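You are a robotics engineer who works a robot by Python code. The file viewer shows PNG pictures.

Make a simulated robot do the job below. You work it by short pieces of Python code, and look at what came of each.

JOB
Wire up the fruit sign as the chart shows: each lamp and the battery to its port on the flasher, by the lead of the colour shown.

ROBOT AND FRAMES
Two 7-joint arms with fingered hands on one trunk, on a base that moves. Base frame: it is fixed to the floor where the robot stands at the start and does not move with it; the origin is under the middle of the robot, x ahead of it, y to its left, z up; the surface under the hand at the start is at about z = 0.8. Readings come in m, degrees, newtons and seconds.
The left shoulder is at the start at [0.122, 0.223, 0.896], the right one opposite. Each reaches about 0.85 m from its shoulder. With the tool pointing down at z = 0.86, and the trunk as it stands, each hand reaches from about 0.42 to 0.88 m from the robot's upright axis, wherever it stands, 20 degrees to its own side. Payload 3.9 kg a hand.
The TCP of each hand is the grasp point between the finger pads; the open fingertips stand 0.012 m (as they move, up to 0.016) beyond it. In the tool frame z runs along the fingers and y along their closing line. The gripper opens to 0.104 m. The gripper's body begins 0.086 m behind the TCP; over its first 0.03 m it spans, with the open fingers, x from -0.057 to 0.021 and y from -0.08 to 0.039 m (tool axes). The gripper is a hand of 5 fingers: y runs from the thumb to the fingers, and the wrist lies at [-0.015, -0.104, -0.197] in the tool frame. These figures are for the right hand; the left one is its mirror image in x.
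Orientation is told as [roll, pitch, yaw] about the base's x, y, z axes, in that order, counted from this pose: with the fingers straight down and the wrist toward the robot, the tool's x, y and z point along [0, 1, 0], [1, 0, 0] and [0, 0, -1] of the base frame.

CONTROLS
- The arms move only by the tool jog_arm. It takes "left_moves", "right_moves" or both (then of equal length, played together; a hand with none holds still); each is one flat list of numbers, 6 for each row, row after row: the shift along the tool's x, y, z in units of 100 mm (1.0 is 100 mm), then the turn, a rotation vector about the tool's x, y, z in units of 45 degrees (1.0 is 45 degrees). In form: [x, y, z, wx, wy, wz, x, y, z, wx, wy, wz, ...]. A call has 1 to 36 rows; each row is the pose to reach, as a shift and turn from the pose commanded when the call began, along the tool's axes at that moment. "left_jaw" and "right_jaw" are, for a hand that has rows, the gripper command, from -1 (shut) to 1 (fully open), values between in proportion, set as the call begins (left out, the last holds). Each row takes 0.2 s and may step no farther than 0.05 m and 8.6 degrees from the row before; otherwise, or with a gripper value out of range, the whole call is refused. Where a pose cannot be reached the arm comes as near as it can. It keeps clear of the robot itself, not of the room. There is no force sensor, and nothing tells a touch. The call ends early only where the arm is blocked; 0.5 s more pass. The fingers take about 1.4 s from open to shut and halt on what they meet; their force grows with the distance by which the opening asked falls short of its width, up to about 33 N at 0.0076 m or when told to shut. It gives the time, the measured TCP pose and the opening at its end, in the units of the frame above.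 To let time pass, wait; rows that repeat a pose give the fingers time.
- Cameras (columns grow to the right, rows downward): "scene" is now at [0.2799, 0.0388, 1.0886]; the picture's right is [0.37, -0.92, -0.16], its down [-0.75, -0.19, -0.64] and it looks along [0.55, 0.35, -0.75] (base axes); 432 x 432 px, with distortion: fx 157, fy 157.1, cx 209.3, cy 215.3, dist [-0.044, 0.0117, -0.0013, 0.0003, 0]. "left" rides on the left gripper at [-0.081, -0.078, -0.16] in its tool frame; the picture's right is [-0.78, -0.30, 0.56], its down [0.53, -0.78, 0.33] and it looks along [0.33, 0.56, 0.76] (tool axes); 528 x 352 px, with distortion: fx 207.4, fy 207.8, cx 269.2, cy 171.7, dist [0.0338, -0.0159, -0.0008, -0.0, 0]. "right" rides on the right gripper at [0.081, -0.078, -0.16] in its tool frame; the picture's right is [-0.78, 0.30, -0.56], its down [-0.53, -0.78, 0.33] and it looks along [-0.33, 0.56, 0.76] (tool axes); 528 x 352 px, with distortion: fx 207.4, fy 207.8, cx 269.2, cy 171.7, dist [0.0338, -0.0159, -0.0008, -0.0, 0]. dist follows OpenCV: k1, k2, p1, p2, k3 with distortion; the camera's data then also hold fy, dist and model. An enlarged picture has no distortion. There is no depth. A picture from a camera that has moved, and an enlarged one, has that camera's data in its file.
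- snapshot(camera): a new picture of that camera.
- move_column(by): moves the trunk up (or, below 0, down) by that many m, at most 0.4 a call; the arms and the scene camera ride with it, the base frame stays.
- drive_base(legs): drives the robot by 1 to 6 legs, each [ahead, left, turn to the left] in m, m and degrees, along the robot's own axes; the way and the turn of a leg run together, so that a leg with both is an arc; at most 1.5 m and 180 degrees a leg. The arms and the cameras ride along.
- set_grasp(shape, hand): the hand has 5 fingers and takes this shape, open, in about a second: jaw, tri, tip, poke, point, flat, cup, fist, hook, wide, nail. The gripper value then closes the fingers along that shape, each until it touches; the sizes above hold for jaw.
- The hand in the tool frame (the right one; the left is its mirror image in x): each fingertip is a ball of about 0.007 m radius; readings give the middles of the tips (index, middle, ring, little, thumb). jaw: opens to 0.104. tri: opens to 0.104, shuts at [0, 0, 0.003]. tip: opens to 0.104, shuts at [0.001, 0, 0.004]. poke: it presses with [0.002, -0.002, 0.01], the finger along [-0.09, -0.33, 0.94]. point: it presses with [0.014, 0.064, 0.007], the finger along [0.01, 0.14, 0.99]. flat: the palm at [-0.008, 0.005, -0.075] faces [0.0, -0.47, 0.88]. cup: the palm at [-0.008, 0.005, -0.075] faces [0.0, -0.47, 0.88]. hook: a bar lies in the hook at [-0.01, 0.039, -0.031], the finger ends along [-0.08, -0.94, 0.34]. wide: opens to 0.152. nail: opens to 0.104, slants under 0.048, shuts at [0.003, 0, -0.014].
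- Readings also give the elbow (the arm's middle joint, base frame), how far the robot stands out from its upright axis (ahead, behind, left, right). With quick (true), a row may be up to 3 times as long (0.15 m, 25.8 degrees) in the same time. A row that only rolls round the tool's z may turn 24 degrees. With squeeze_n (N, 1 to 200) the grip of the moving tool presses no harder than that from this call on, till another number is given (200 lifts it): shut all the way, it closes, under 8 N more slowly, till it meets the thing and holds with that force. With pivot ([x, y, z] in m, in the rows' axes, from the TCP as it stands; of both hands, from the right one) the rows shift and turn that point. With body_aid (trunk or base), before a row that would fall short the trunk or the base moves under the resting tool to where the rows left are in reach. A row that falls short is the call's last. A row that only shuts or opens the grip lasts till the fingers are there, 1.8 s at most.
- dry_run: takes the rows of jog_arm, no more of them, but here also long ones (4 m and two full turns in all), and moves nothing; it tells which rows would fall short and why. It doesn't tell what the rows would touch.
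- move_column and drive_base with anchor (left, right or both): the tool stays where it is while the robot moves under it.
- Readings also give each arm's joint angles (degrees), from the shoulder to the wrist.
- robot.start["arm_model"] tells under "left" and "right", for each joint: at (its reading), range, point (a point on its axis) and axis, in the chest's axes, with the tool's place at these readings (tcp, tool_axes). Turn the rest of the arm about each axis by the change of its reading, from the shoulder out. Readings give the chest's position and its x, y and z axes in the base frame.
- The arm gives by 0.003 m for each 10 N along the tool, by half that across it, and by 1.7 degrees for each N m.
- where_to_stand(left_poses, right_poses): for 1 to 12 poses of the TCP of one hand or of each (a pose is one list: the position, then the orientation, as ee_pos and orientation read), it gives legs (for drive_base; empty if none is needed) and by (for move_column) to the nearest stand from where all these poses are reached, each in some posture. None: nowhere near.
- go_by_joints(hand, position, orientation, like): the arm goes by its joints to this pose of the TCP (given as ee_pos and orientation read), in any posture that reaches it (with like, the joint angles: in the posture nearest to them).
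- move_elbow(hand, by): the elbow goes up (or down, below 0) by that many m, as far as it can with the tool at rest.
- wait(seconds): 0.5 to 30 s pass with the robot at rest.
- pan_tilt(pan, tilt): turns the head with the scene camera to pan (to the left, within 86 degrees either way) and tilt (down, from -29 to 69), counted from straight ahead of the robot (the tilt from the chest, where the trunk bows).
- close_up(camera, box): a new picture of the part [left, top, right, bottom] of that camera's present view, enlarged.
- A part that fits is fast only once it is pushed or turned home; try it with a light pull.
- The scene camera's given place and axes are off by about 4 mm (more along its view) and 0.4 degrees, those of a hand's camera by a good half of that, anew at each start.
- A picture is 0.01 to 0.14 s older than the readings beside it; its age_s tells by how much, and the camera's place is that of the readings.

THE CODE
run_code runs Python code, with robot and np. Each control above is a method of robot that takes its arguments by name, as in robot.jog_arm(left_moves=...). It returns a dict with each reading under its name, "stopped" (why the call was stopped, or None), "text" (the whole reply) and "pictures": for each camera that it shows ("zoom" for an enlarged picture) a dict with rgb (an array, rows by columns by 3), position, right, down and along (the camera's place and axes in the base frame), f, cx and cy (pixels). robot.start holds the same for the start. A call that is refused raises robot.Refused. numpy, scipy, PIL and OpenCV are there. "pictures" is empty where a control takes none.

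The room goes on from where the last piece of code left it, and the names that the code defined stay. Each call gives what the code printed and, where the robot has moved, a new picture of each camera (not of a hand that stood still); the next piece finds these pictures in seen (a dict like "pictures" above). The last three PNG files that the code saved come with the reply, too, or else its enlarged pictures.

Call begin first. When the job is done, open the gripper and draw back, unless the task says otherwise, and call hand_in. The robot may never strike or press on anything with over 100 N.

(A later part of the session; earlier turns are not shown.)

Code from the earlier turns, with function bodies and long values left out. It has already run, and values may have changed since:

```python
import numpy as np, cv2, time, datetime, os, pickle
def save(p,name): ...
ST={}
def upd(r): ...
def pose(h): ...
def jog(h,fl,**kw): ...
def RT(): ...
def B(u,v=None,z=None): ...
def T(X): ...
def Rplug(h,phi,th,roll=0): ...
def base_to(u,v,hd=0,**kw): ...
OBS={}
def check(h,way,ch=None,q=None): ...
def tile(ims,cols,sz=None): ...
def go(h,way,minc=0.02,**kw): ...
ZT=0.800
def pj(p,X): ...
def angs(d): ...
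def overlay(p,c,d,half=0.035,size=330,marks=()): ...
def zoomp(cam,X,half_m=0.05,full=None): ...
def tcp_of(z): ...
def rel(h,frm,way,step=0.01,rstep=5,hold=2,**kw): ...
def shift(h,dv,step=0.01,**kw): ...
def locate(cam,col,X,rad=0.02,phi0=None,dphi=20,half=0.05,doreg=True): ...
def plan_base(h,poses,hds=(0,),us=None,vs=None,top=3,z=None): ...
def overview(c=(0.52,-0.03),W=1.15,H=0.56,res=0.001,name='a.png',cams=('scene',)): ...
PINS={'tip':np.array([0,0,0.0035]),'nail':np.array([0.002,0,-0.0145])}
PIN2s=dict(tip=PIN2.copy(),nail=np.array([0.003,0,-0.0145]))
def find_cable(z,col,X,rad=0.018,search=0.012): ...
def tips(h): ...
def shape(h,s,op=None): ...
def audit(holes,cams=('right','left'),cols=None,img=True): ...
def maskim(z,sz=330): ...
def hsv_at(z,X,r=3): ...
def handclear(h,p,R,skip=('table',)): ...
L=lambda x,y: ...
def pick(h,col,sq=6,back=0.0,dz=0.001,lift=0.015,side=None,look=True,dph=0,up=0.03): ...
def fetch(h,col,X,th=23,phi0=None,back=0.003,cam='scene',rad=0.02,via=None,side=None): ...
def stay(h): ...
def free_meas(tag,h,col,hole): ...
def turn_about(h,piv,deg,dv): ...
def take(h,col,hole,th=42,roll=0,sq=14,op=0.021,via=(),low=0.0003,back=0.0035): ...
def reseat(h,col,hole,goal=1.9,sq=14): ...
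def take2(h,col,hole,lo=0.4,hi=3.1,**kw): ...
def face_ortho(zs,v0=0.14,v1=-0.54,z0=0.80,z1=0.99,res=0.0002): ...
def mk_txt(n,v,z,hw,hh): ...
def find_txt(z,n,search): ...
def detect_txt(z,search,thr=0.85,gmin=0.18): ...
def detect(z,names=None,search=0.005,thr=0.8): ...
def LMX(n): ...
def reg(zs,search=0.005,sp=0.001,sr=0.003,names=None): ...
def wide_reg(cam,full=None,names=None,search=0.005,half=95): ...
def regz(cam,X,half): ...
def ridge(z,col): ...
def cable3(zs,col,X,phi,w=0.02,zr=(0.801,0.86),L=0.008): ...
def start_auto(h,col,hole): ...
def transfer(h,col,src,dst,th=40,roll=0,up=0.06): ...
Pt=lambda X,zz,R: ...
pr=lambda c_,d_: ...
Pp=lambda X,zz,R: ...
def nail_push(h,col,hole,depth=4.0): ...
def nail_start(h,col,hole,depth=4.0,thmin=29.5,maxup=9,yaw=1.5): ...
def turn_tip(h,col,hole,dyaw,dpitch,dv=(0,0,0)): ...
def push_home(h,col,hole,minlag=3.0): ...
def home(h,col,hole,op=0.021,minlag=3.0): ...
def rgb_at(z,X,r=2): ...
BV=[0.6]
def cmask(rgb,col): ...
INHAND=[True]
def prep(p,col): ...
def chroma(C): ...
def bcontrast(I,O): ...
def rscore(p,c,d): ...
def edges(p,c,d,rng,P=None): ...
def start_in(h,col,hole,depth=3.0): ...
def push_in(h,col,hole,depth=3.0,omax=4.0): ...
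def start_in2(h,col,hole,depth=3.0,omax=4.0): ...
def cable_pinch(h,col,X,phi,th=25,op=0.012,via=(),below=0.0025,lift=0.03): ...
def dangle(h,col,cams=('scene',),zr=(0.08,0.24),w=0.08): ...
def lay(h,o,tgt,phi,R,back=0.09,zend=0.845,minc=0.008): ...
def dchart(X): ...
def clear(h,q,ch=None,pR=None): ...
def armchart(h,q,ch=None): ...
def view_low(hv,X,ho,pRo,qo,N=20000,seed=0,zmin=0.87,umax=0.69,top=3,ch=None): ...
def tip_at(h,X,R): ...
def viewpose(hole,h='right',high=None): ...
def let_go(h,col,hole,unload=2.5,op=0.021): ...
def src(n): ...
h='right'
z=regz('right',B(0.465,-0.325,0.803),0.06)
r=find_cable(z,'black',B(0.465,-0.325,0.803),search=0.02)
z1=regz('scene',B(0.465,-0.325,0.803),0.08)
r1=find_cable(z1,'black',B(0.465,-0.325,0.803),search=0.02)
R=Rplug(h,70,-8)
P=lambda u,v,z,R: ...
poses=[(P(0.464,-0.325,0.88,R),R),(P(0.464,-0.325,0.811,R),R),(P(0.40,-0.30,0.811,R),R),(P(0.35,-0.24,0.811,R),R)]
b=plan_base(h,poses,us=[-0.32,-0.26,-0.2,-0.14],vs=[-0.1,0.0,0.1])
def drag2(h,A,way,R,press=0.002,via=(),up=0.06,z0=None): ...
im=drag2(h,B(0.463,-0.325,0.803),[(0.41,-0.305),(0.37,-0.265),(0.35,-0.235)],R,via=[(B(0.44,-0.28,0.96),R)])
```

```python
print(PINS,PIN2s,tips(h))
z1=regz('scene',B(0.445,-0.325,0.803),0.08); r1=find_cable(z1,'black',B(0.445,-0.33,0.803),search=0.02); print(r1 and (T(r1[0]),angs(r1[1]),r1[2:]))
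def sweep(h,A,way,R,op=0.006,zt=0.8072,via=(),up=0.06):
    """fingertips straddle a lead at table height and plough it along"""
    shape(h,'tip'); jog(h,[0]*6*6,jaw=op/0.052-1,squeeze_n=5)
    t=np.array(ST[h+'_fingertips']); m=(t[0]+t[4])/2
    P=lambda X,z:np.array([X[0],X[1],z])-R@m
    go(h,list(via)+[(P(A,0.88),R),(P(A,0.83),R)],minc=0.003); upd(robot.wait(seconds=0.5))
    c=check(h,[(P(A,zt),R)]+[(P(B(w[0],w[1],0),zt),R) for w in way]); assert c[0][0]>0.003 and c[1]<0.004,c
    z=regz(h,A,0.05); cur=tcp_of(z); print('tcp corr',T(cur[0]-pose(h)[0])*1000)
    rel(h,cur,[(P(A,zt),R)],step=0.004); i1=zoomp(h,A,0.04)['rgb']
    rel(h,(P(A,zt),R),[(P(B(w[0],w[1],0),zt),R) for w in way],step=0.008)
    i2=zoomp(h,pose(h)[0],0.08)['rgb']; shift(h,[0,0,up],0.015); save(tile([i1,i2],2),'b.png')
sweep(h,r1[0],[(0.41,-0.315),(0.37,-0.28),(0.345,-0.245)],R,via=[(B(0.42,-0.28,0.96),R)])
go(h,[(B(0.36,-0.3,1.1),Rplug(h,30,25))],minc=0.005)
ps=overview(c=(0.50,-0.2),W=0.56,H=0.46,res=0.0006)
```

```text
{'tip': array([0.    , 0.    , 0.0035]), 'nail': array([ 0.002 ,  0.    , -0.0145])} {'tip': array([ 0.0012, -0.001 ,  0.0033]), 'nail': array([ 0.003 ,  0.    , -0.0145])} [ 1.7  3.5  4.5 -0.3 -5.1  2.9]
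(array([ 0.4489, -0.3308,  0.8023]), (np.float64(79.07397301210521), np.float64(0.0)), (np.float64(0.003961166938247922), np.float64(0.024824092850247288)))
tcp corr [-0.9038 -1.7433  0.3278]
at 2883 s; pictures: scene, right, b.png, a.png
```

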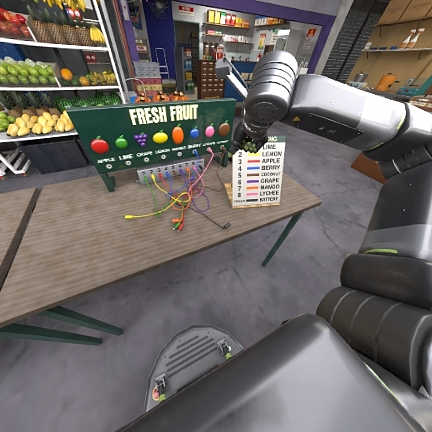

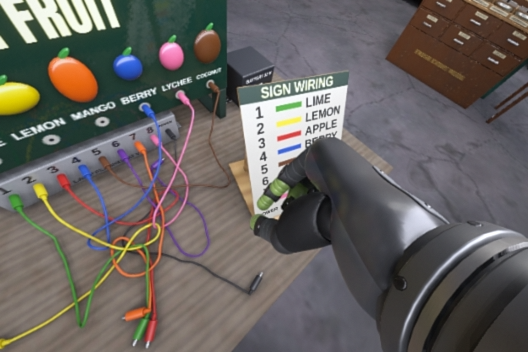

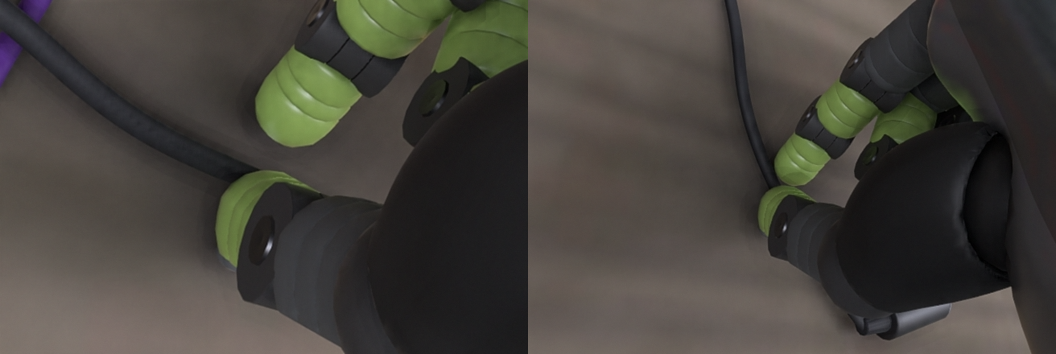

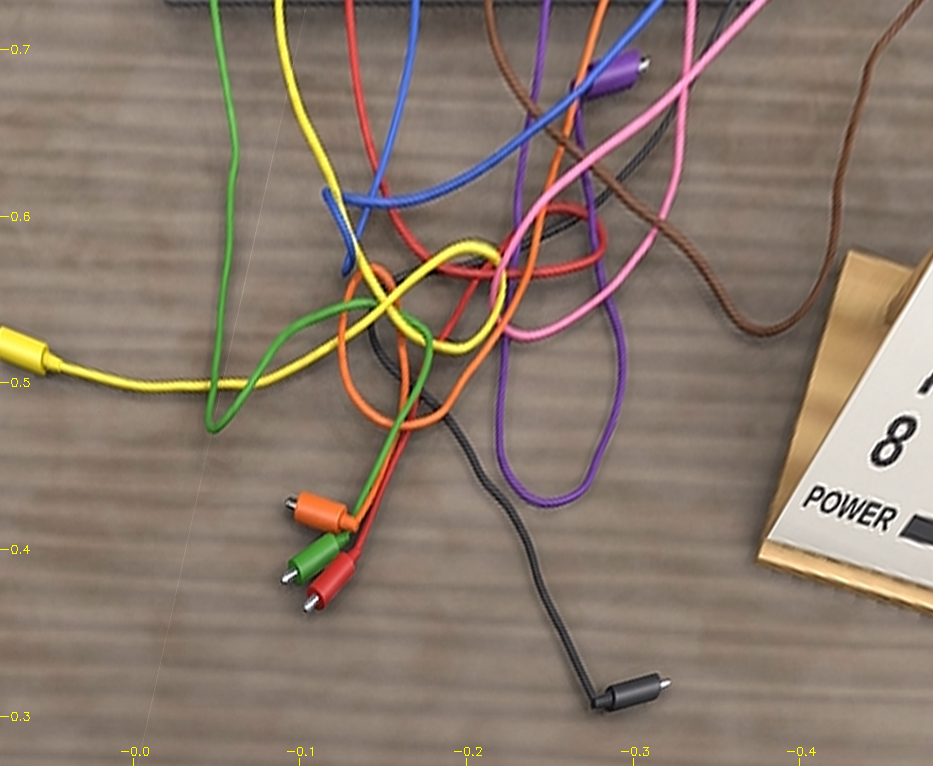

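```python
INHAND[0]=True
z1=regz('scene',B(0.428,-0.252,0.803),0.08); r1=find_cable(z1,'purple',B(0.428,-0.252,0.803),search=0.02,rad=0.012); print(r1 and (T(r1[0]),angs(r1[1]),r1[2:]))
def sweep0(h,A,R,op=0.006,zt=0.8072,via=()):
    shape(h,'tip'); jog(h,[0]*6*6,jaw=op/0.052-1,squeeze_n=5)
    t=np.array(ST[h+'_fingertips']); m=(t[0]+t[4])/2
    P=lambda X,z:np.array([X[0],X[1],z])-R@m
    go(h,list(via)+[(P(A,0.88),R),(P(A,0.83),R)],minc=0.003); upd(robot.wait(seconds=0.5))
    z=regz(h,A,0.05); cur=tcp_of(z); print('tcp corr',T(cur[0]-pose(h)[0])*1000)
    rel(h,cur,[(P(A,zt),R)],step=0.004); save(zoomp(h,A,0.04)['rgb'],'b.png'); SW.update(at=np.array([A[0],A[1],0.]))
SW={}
def sweep1(h,way,step=0.008):
    p,R=pose(h); W=[(p+B(w[0],w[1],0)-SW['at'],R) for w in way]; c=check(h,W); assert c[0][0]>0.003 and c[1]<0.004,c
    rel(h,(p,R),W,step=step); SW['at']=B(way[-1][0],way[-1][1],0)
R=Rplug(h,70,-8)
sweep0(h,r1[0]+B(0.001,0,0),R,op=0.006,via=[(B(0.40,-0.27,0.96),R)])
sweep1(h,[(0.385,-0.295)])
save(tile([zoomp('scene',B(0.58,-0.27,0.81),0.14)['rgb'],zoomp('right',B(0.58,-0.27,0.81),0.14)['rgb']],2),'a.png')
```

```text
(array([ 0.4307, -0.2518,  0.8023]), (np.float64(93.32949847953671), np.float64(0.0)), (np.float64(0.005290112082437358), np.float64(0.016661575729427412)))
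tcp corr [-1.5282 -1.3239  0.6201]
at 2893 s; pictures: scene, right, b.png, a.png
```

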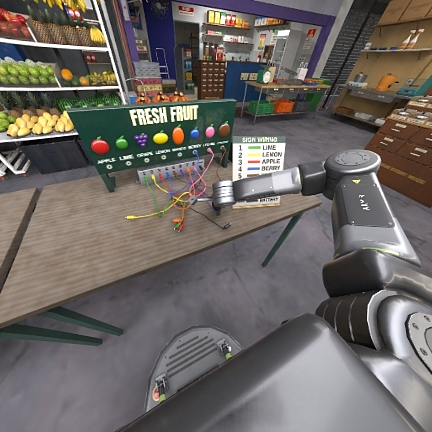

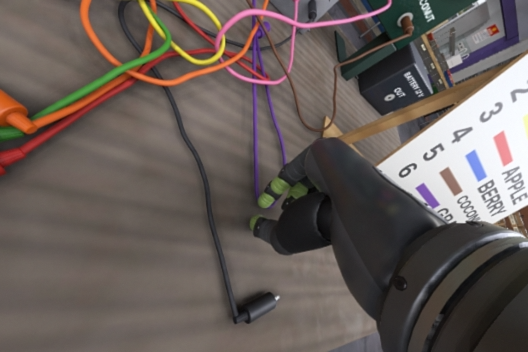

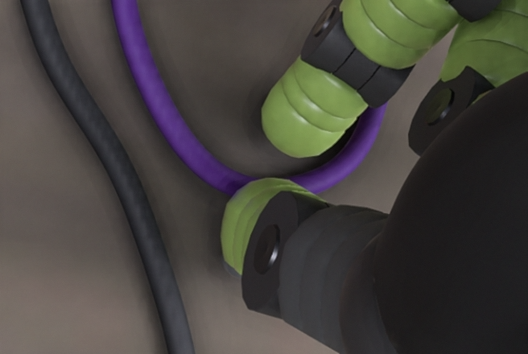

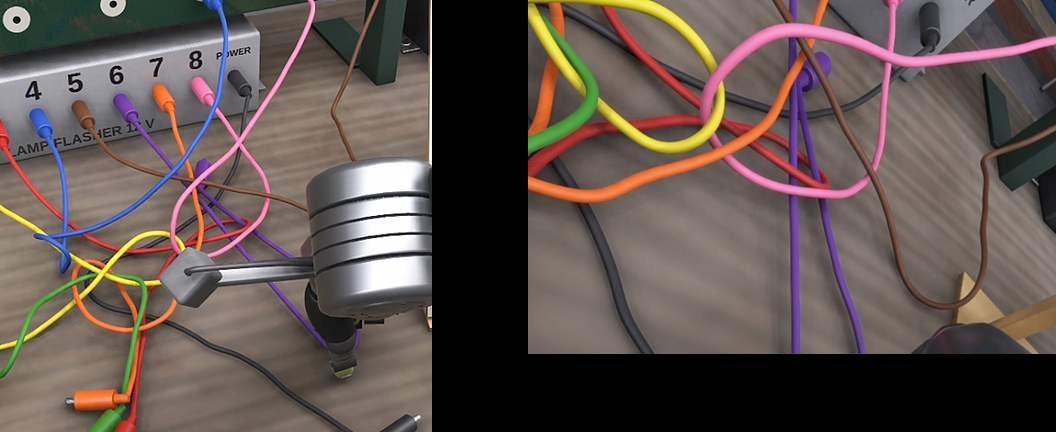

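```python
a=zoomp('scene',B(0.59,-0.26,0.81),0.07)['rgb']; b=zoomp('right',B(0.59,-0.26,0.81),0.07)['rgb']
save(tile([cv2.resize(a,None,fx=1.7,fy=1.7),cv2.resize(b,None,fx=1.6,fy=1.6)],2),'a.png')
```

```text
at 2893 s; pictures: a.png
```

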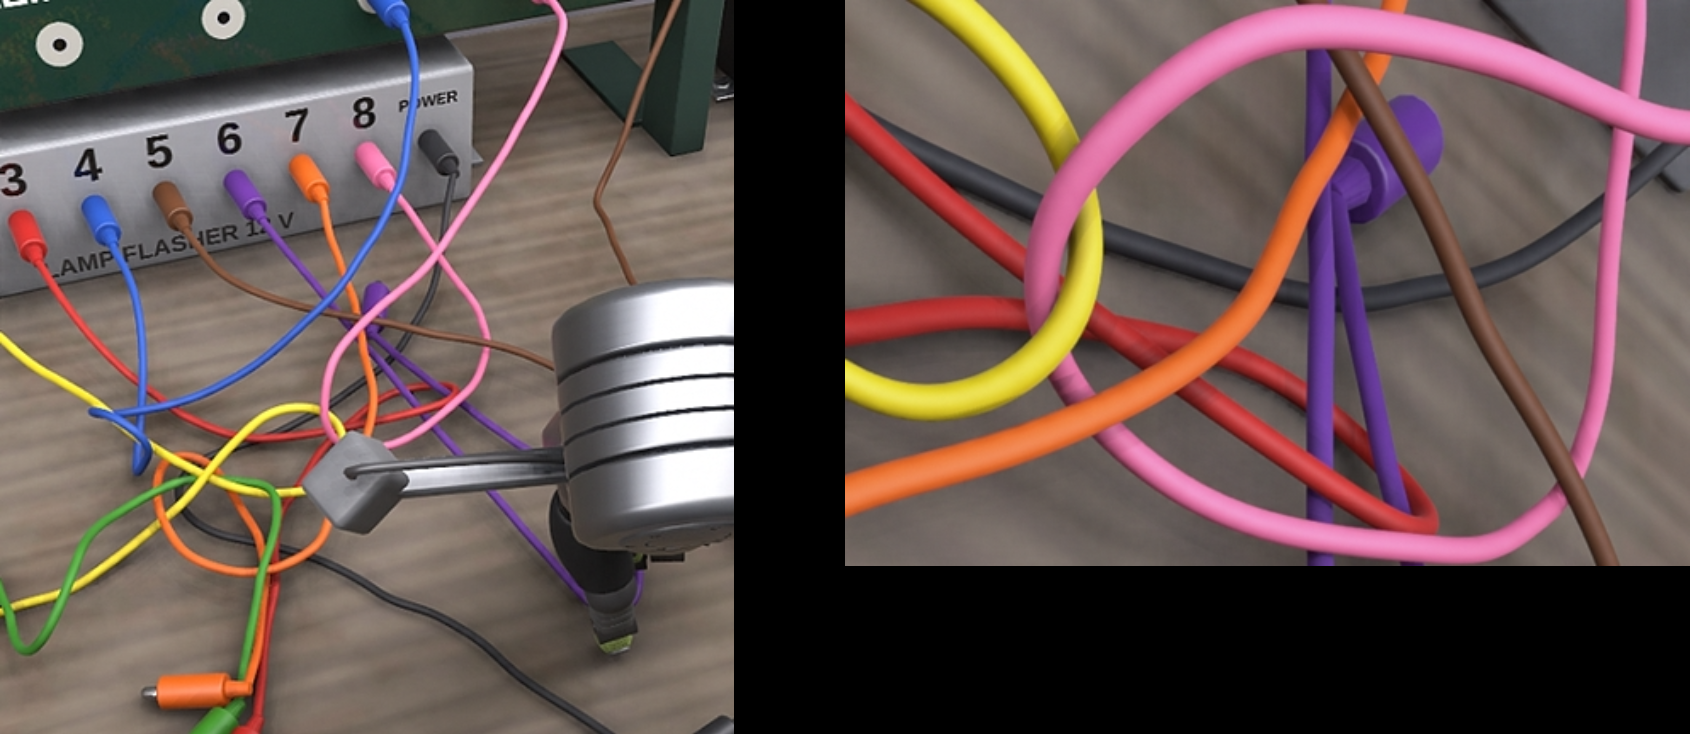

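```python
def peek(X,half=0.08):
    a=zoomp('scene',X,half)['rgb']; b=zoomp('right',X,half)['rgb']
    save(tile([cv2.resize(a,None,fx=1.5,fy=1.5),cv2.resize(b,None,fx=1.5,fy=1.5)],2),'a.png')
sweep1(h,[(0.355,-0.318)],step=0.005); peek(B(0.56,-0.27,0.81))
```

```text
at 2895 s; pictures: scene, right, a.png
```

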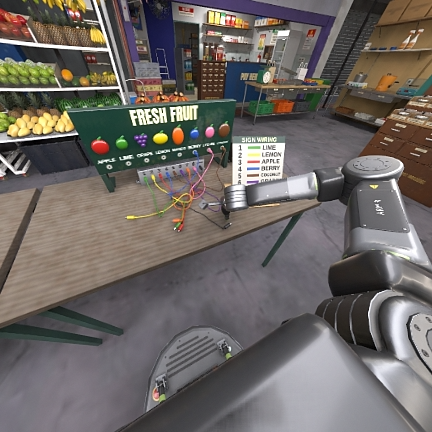

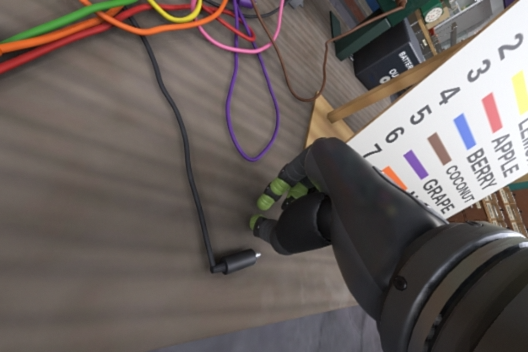

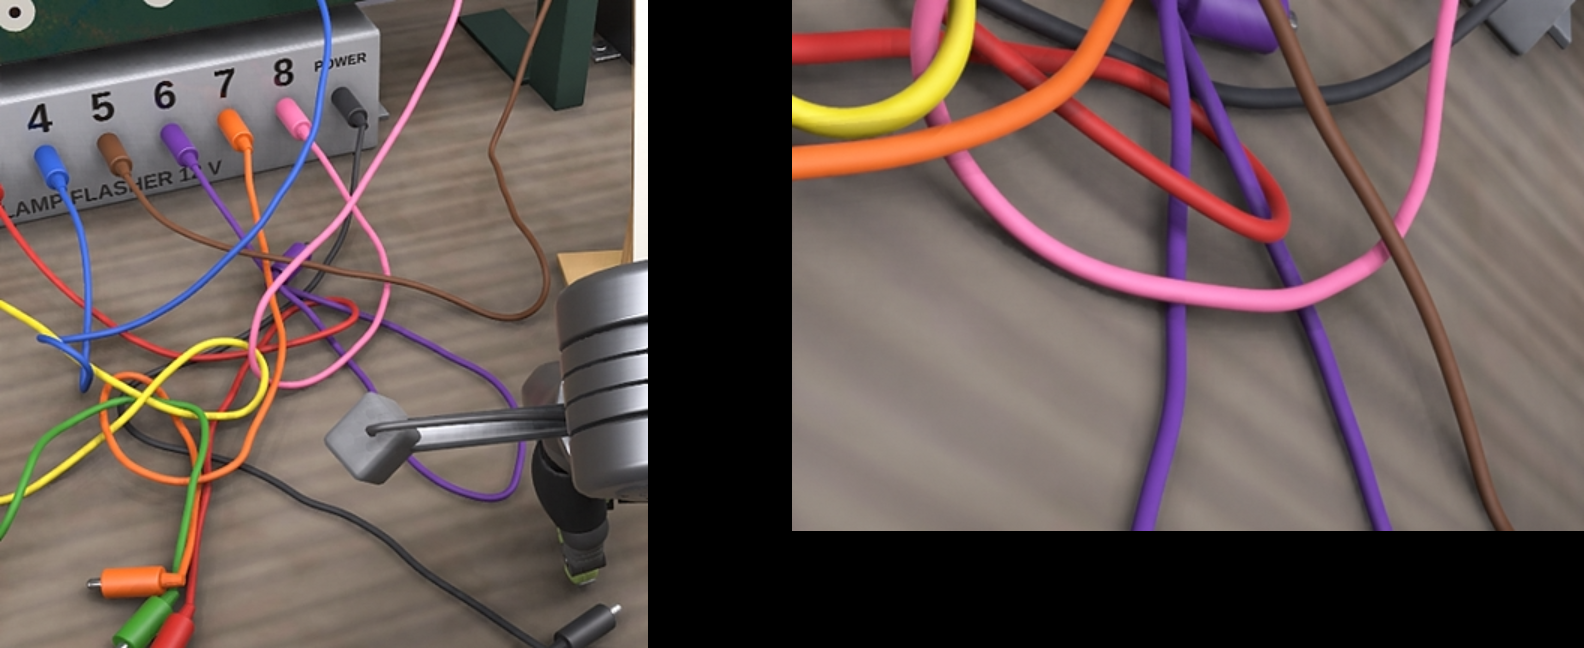

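```python
shift(h,[0,0,0.06],0.015)
R=Rplug(h,10,25); go(h,[(B(0.42,-0.27,0.93),R)],minc=0.005); upd(robot.wait(seconds=0.5))
X=B(0.49,-0.315,0.803); z=regz('right',X,0.06); r=find_cable(z,'purple',X,search=0.025); print(r and (T(r[0]),angs(r[1]),r[2:]))
im=z['rgb'].copy(); cv2.drawMarker(im,tuple(pj(z,r[0]).astype(int).tolist()),(0,255,255),cv2.MARKER_CROSS,12,1); save(im,'b.png')
ps=overview(c=(0.50,-0.25),W=0.4,H=0.46,res=0.0006,cams=('scene','right'))
```

```text
(array([ 0.4995, -0.3377,  0.8023]), (np.float64(22.759108644077404), np.float64(0.0)), (np.float64(0.0048779608591176535), np.float64(0.025040854771818197)))
at 2900 s; pictures: scene, right, b.png, a.png
```

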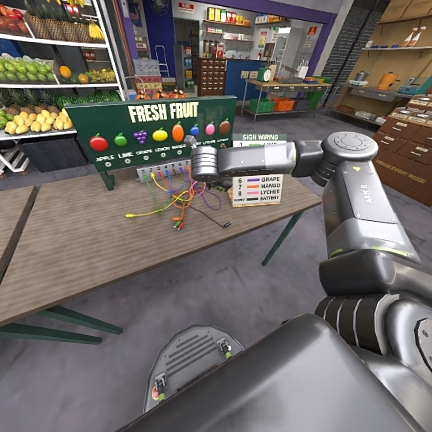

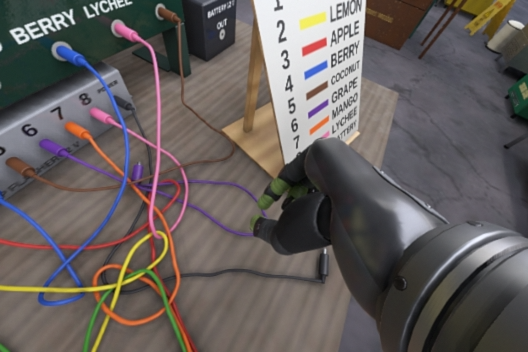

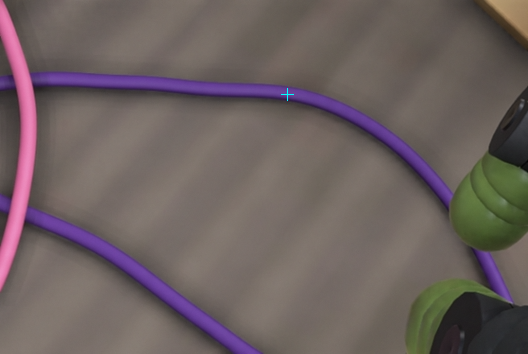

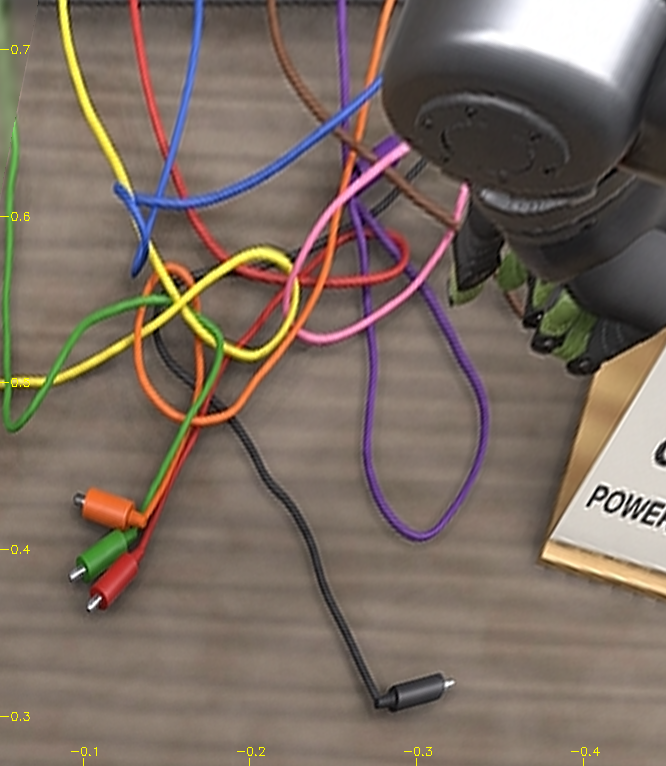

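```python
X=B(0.515,-0.328,0.803); r=find_cable(z,'purple',X,search=0.02); print(T(r[0]),angs(r[1]))
R=Rplug(h,10,22,-8)
print(check(h,[(B(0.515,-0.328,0.9),R),(B(0.515,-0.328,0.812),R),(B(0.40,-0.33,0.812),R)])[:3])
sweep0(h,r[0],R,op=0.0,zt=0.8088)
print(tips(h))
sweep1(h,[(0.465,-0.333)],step=0.005); peek(B(0.56,-0.28,0.81))
```

```text
[ 0.5158 -0.3293  0.8023] (np.float64(29.34896304312164), np.float64(0.0))
((0.04, 'palm', 'chart'), np.float64(0.0), 20)
tcp corr [-0.4554 -1.1454  0.8669]
[ 1.3  4.3  4.5 -0.1 -4.8  3. ]
at 2909 s; pictures: scene, right, b.png, a.png
```

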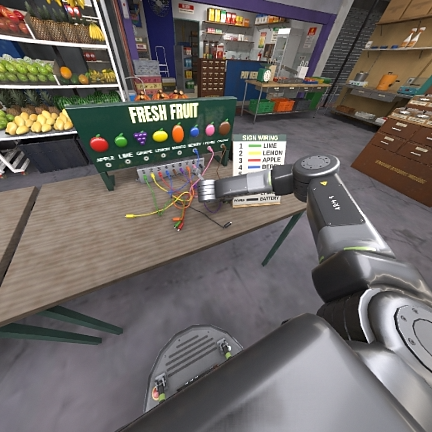

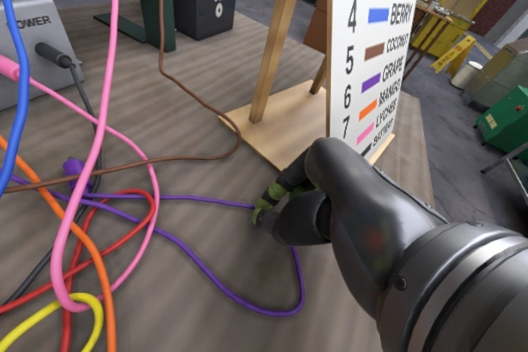

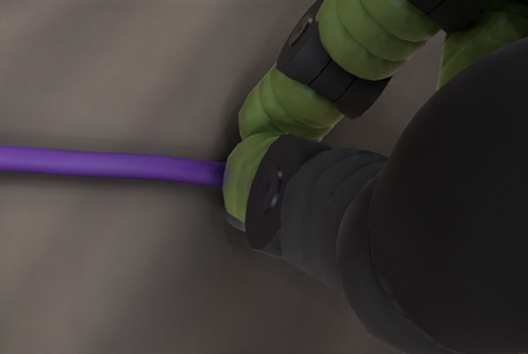

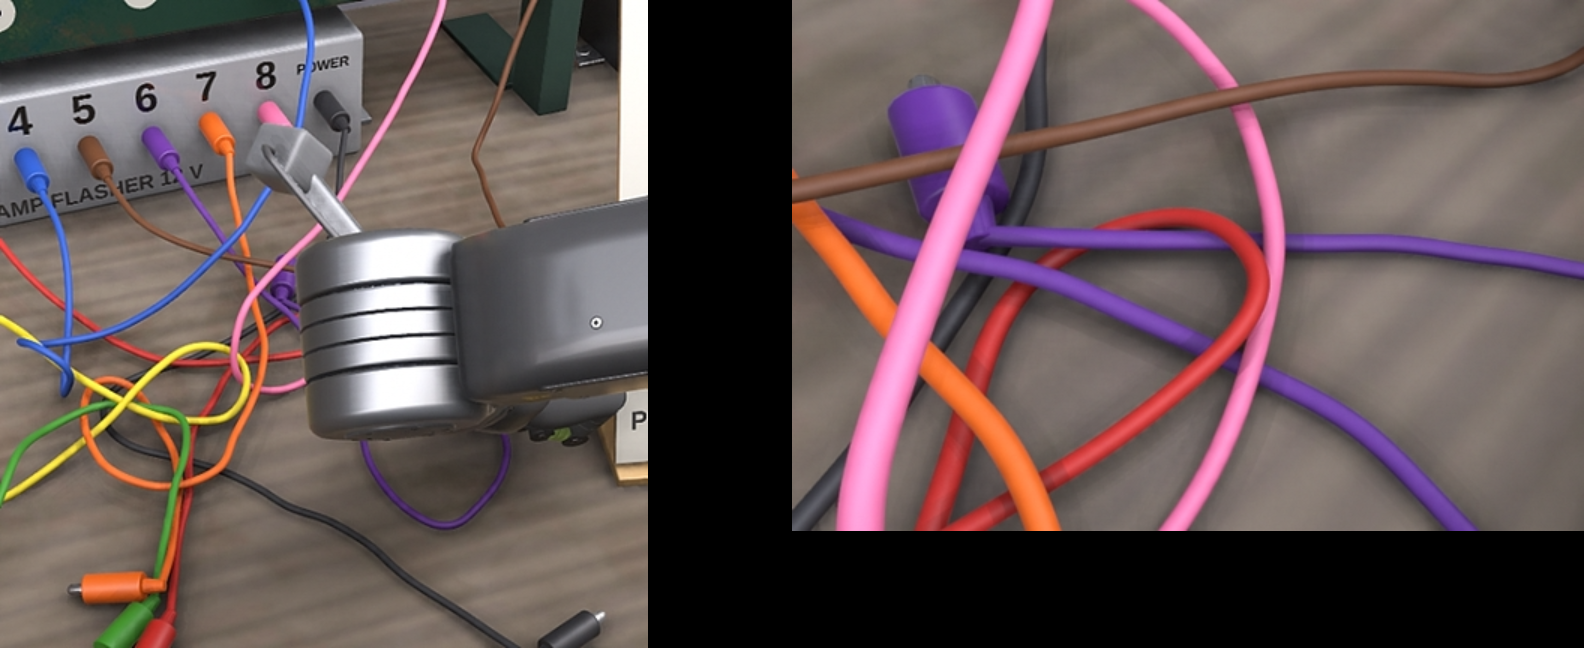

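```python
shift(h,[0,0,0.04],0.015)
for op in (0.008,0.003,0.008,0.0015,0.008,0.0005):
    jog(h,[0]*6*5,jaw=op/0.052-1,squeeze_n=20); print(op,ST['right_opening'],tips(h))
```

```text
0.008 0.0083 [  1.3  10.9   3.4  -1.2 -12.    2.9]
0.003 0.0035 [ 0.8  8.5  3.8 -0.5 -9.6  3.2]
0.008 0.0076 [  1.4  11.    3.6  -0.1 -12.2   2.4]
0.0015 0.0003 [ 1.9  3.3  4.  -2.7 -5.   2.1]
0.008 0.0085 [  1.2  11.9   4.3   0.5 -12.4   3.5]
0.0005 0.0 [ 3.7  3.3  3.7 -3.9 -2.4  2.7]
at 2919 s; pictures: scene, right
```

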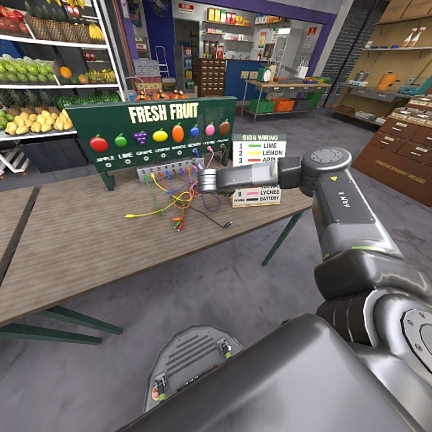

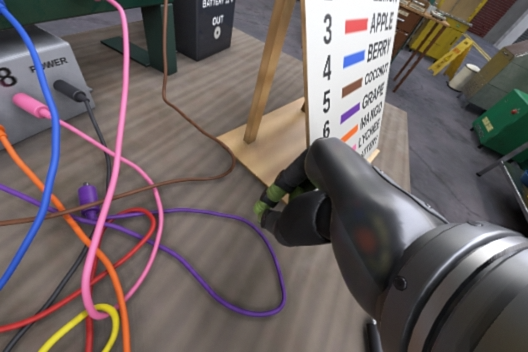

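```python
go(h,[(B(0.44,-0.29,0.90),R)],minc=0.005); upd(robot.wait(seconds=0.5))
X=B(0.505,-0.325,0.803); z=regz('right',X,0.06); r=find_cable(z,'purple',X,search=0.025); print(r and (T(r[0]),angs(r[1]),r[2:]))
R=Rplug(h,15,22,-5)
sweep0(h,r[0],R,op=0.0,zt=0.8060)
print(tips(h),T(pose(h)[0]))
a0=T(r[0]); sweep1(h,[(a0[0]-0.045,a0[1]-0.005)],step=0.005); print(tips(h)); peek(B(0.55,-0.29,0.81))
```

```text
(array([ 0.5069, -0.33  ,  0.8023]), (np.float64(-159.47396631575342), np.float64(0.0)), (np.float64(0.004814281636672855), np.float64(0.025139334772084496)))
tcp corr [ 2.2804 -1.2416 -1.0494]
[ 1.2  5.   4.  -2.3 -4.4  2.3] [ 0.5055 -0.3293  0.8139]
[ 1.2  5.   4.  -0.4 -4.5  2.7]
at 2929 s; pictures: scene, right, b.png, a.png
```

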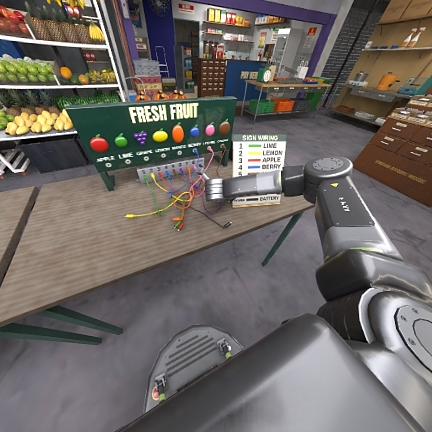

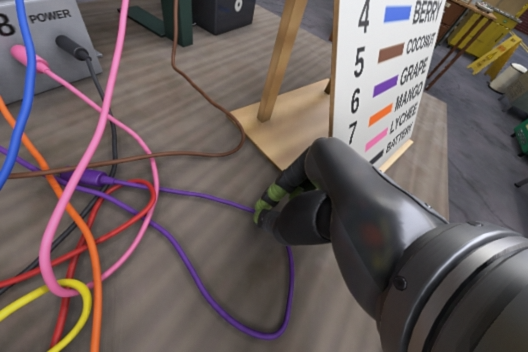

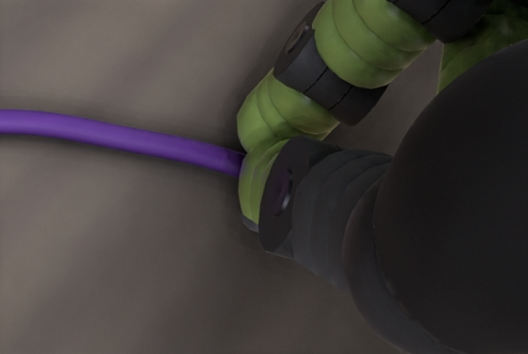

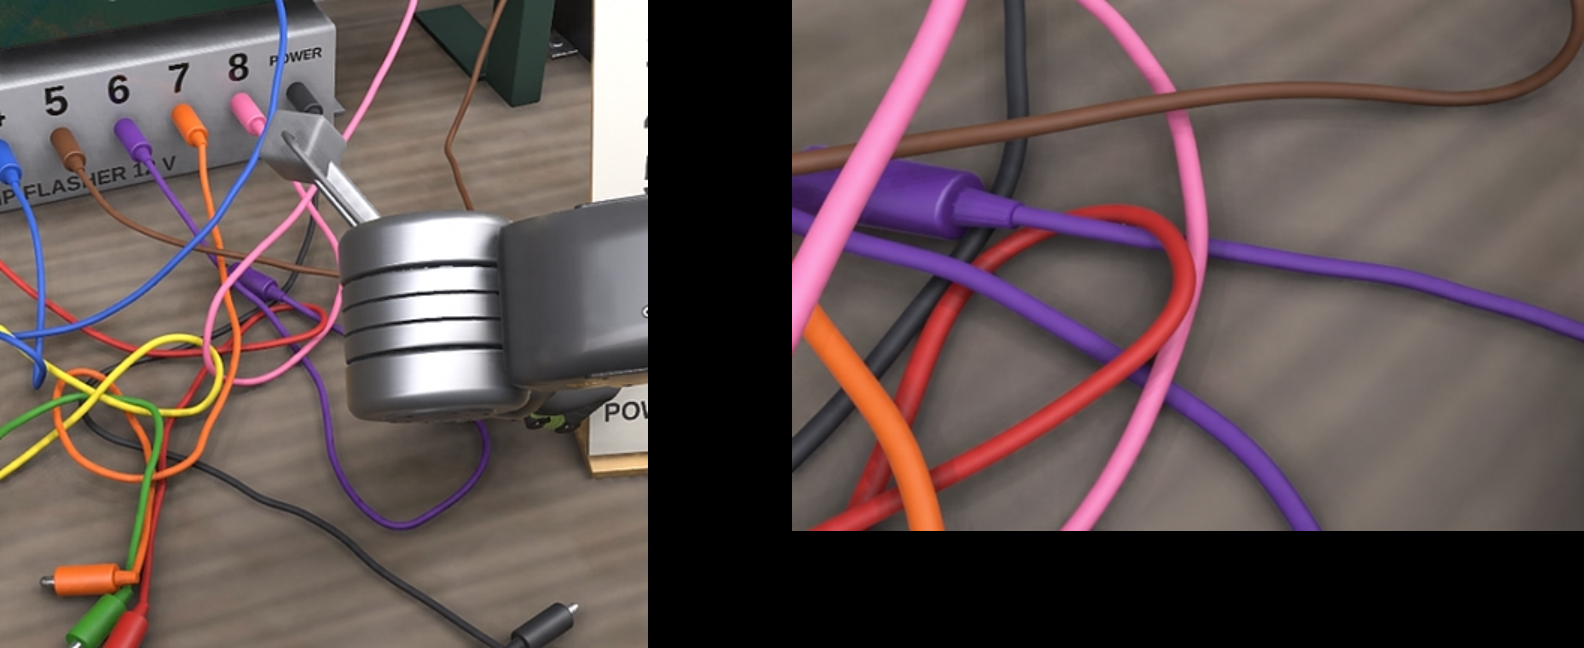

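```python
sweep1(h,[(a0[0]-0.085,a0[1]-0.008)],step=0.005); print(tips(h),T(pose(h)[0])); peek(B(0.55,-0.29,0.81))
```

```text
[ 1.2  5.   4.  -0.4 -4.5  2.7] [ 0.4221 -0.3359  0.8127]
at 2931 s; pictures: scene, right, a.png
```

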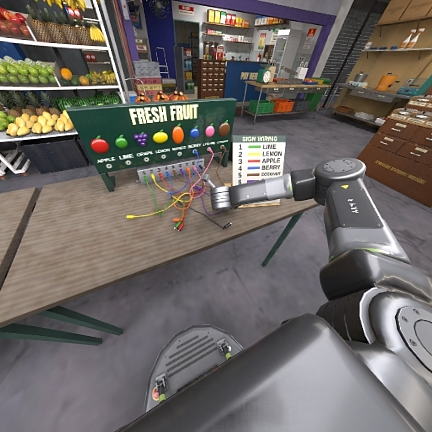

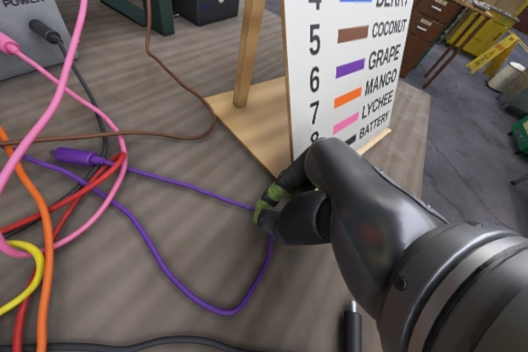

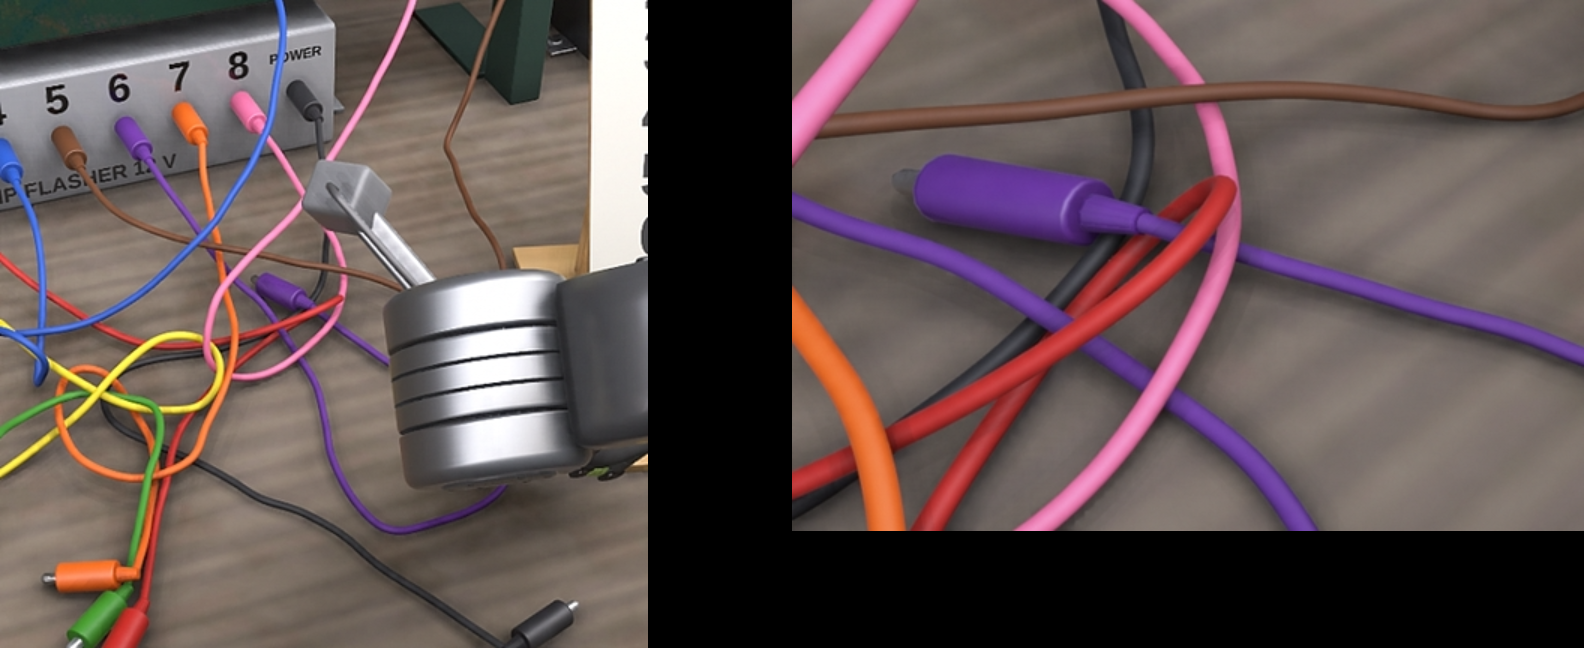

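```python
shift(h,[0,0,0.05],0.012); shape(h,'nail',0.022)
go(h,[(B(0.52,-0.29,0.93),Rplug(h,15,28))],minc=0.005); upd(robot.wait(seconds=0.5))
c,d,z,inf=locate('right','purple',B(0.595,-0.275,0.807),0.025,25)
zs=[regz('right',c,0.07),regz('scene',c,0.07),regz('left',c,0.09)]
save(tile([overlay(z,c,d,0.06,600) for z in zs[:2]],2),'a.png')
```

```text
locate right purple [ 0.594  -0.2677] 38.8 {'n': [21], 'med': 0.5, 'sc': [0.36], 'blob': 1, 'reg': 12}
at 2938 s; pictures: scene, right, a.png
```

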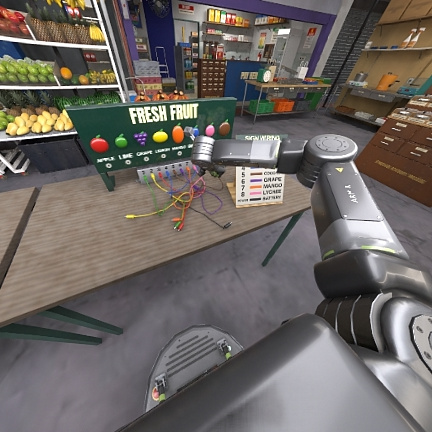

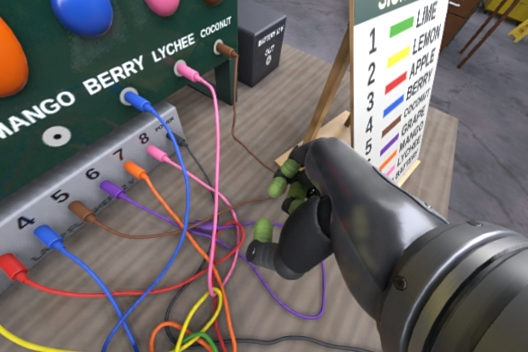

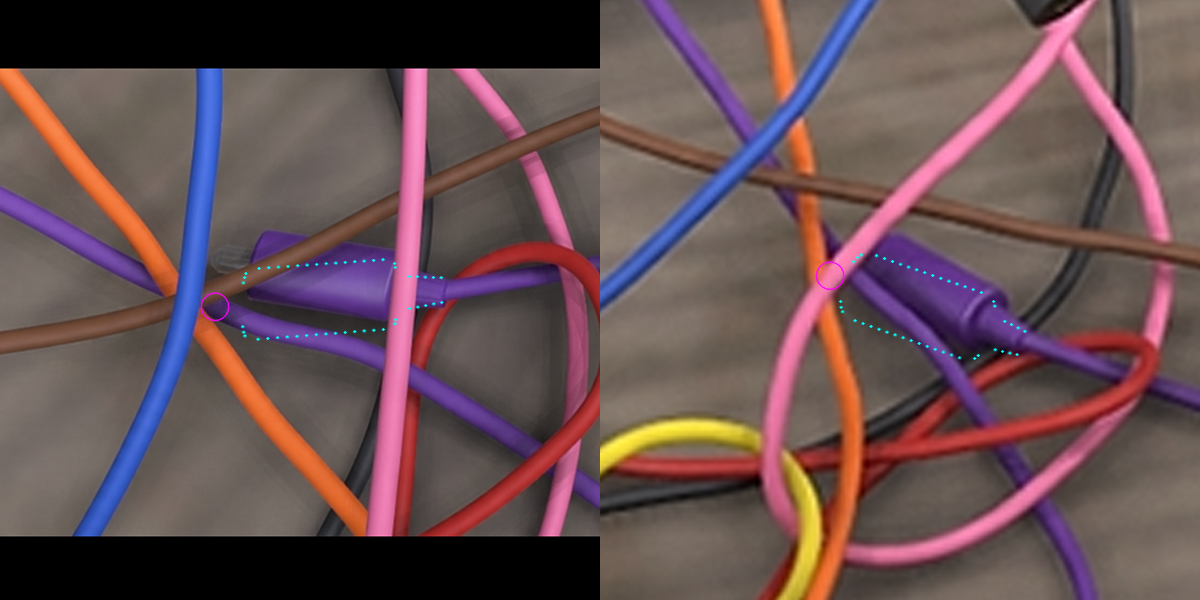

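```python
go(h,[(B(0.46,-0.27,0.92),Rplug(h,5,22))],minc=0.005); upd(robot.wait(seconds=0.5))
X=B(0.512,-0.275,0.803); z=regz('right',X,0.06); r=find_cable(z,'purple',X,search=0.02); print(r and (T(r[0]),angs(r[1]),r[2:]))
im=z['rgb'].copy(); cv2.drawMarker(im,tuple(pj(z,r[0]).astype(int).tolist()),(0,255,255),cv2.MARKER_CROSS,12,1); save(im,'b.png')
ps=overview(c=(0.52,-0.25),W=0.3,H=0.3,res=0.0004,cams=('right',))
```

```text
(array([ 0.513 , -0.2683,  0.8023]), (np.float64(171.36210416370497), np.float64(0.0)), (np.float64(0.004312503816496546), np.float64(0.025151289774433674)))
at 2940 s; pictures: scene, right, b.png, a.png
```

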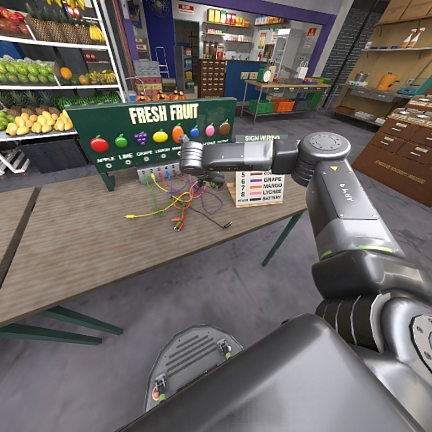

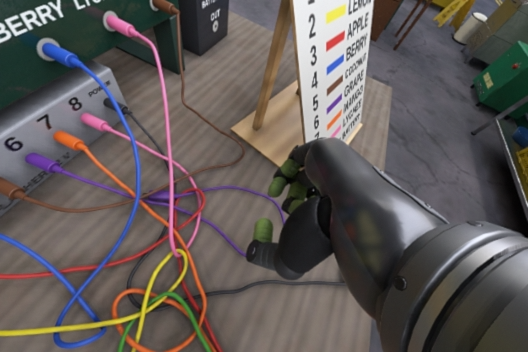

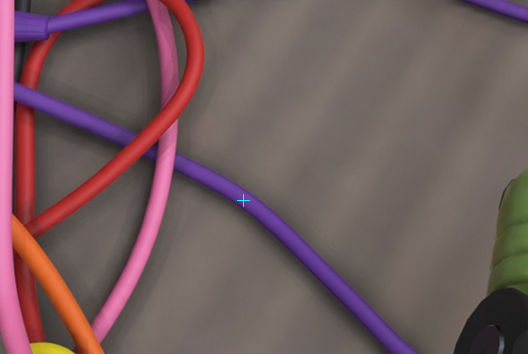

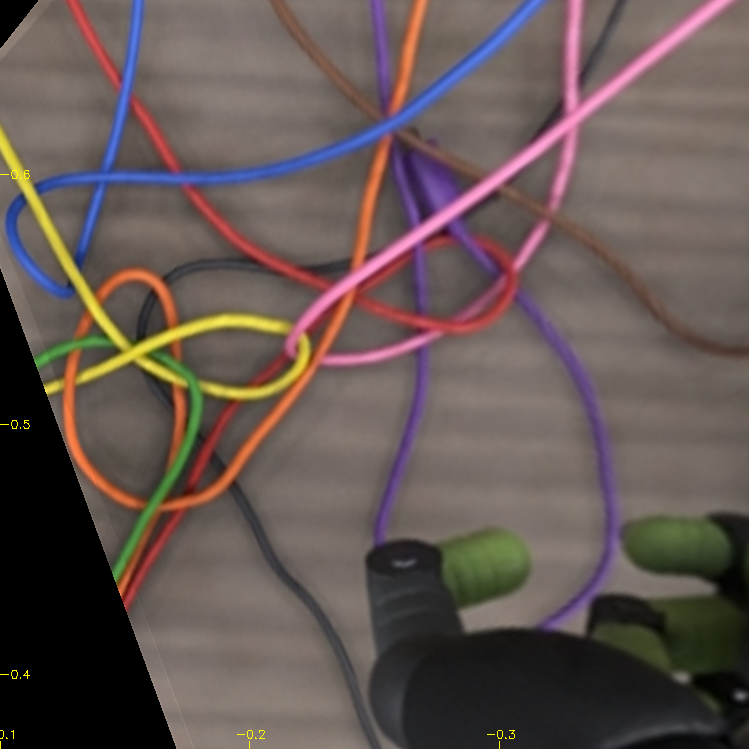

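```python
R=Rplug(h,0,20,0)
sweep0(h,B(0.505,-0.288,0.803),R,op=0.0,zt=0.8068)
sweep1(h,[(0.498,-0.222)],step=0.006); shift(h,[0,0,0.05],0.012)
go(h,[(B(0.47,-0.28,0.93),Rplug(h,5,25))],minc=0.005); upd(robot.wait(seconds=0.5))
ps=overview(c=(0.54,-0.25),W=0.3,H=0.3,res=0.0004,cams=('right',)); save(zoomp('scene',B(0.58,-0.26,0.81),0.08)['rgb'],'b.png')
```

```text
tcp corr [-1.4418 -0.2175 -1.6445]
at 2956 s; pictures: scene, right, a.png, b.png
```

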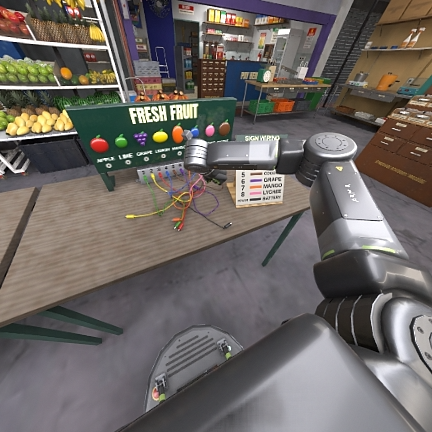

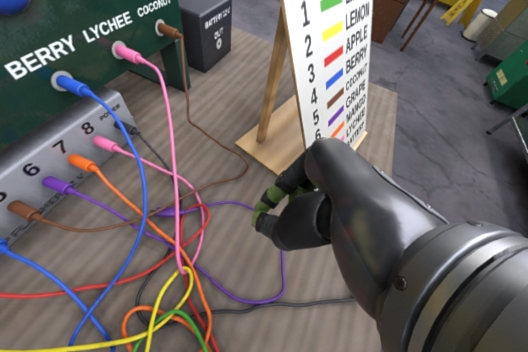

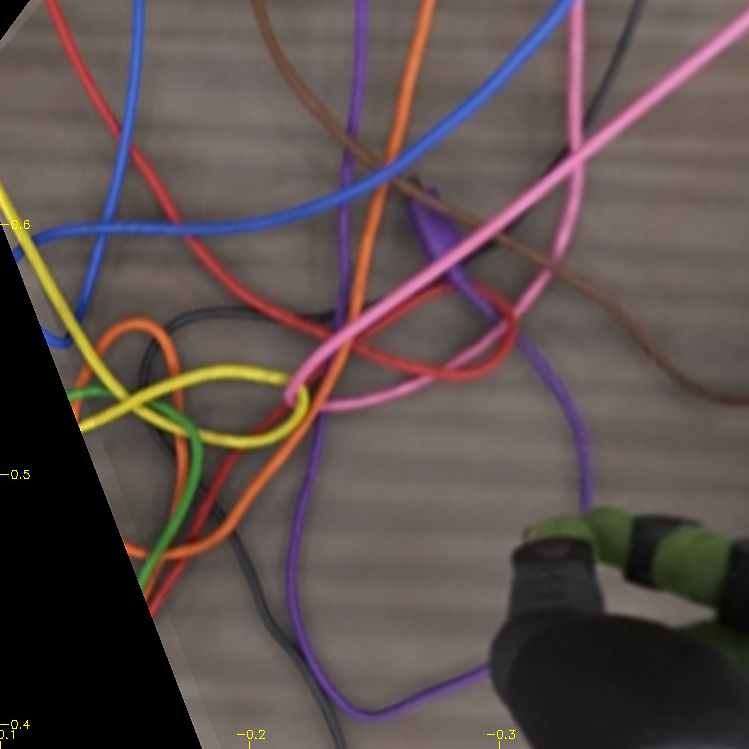

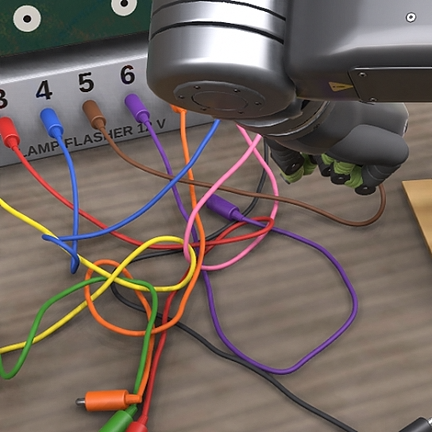

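```python
X0=B(0.595,-0.272,0.83)
zs=[regz('right',X0,0.11),regz('scene',X0,0.12),regz('left',X0,0.12)]
save(tile([z['rgb'] for z in zs],3),'a.png')
for col,pts,phi,zr in [('pink',[(0.55,-0.235),(0.565,-0.25),(0.58,-0.27),(0.595,-0.29),(0.61,-0.31)],-50,(0.828,0.92)),('brown',[(0.62,-0.25),(0.61,-0.27),(0.60,-0.29),(0.585,-0.31)],-115,(0.803,0.85)),('orange',[(0.58,-0.245),(0.60,-0.25),(0.56,-0.24)],-5,(0.802,0.85)),('blue',[(0.60,-0.2),(0.61,-0.24),(0.63,-0.27)],-60,(0.82,0.93)),('red',[(0.575,-0.28),(0.54,-0.28)],90,(0.802,0.84))]:
    for u,v in pts:
        X,s=cable3(zs,col,B(u,v,0.85),phi,w=0.03 if col!='red' else 0.012,zr=zr); print(col,T(X).round(4),round(s,2))
```

```text
pink [ 0.5485 -0.2363  0.851 ] 0.01
pink [ 0.542  -0.2693  0.828 ] 0.0
pink [ 0.5972 -0.2555  0.8325] 0.0
pink [ 0.572  -0.3093  0.828 ] 0.0
pink [ 0.587  -0.3293  0.828 ] 0.0
brown [ 0.6209 -0.2504  0.8235] 0.57
brown [ 0.5955 -0.2632  0.8345] 0.06
brown [ 0.5733 -0.2775  0.804 ] 0.06
brown [ 0.5578 -0.2973  0.803 ] 0.0
orange [ 0.5802 -0.2425  0.818 ] 0.29
orange [ 0.6002 -0.2475  0.818 ] 0.25
orange [ 0.5602 -0.238   0.8195] 0.88
blue [ 0.5883 -0.2067  0.836 ] 0.5
blue [ 0.5966 -0.2477  0.855 ] 0.0
blue [ 0.604 -0.285  0.82 ] 0.0
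red [ 0.575 -0.28   0.802] 0.05
red [ 0.5425 -0.28    0.808 ] 0.0
at 2956 s; pictures: a.png
```

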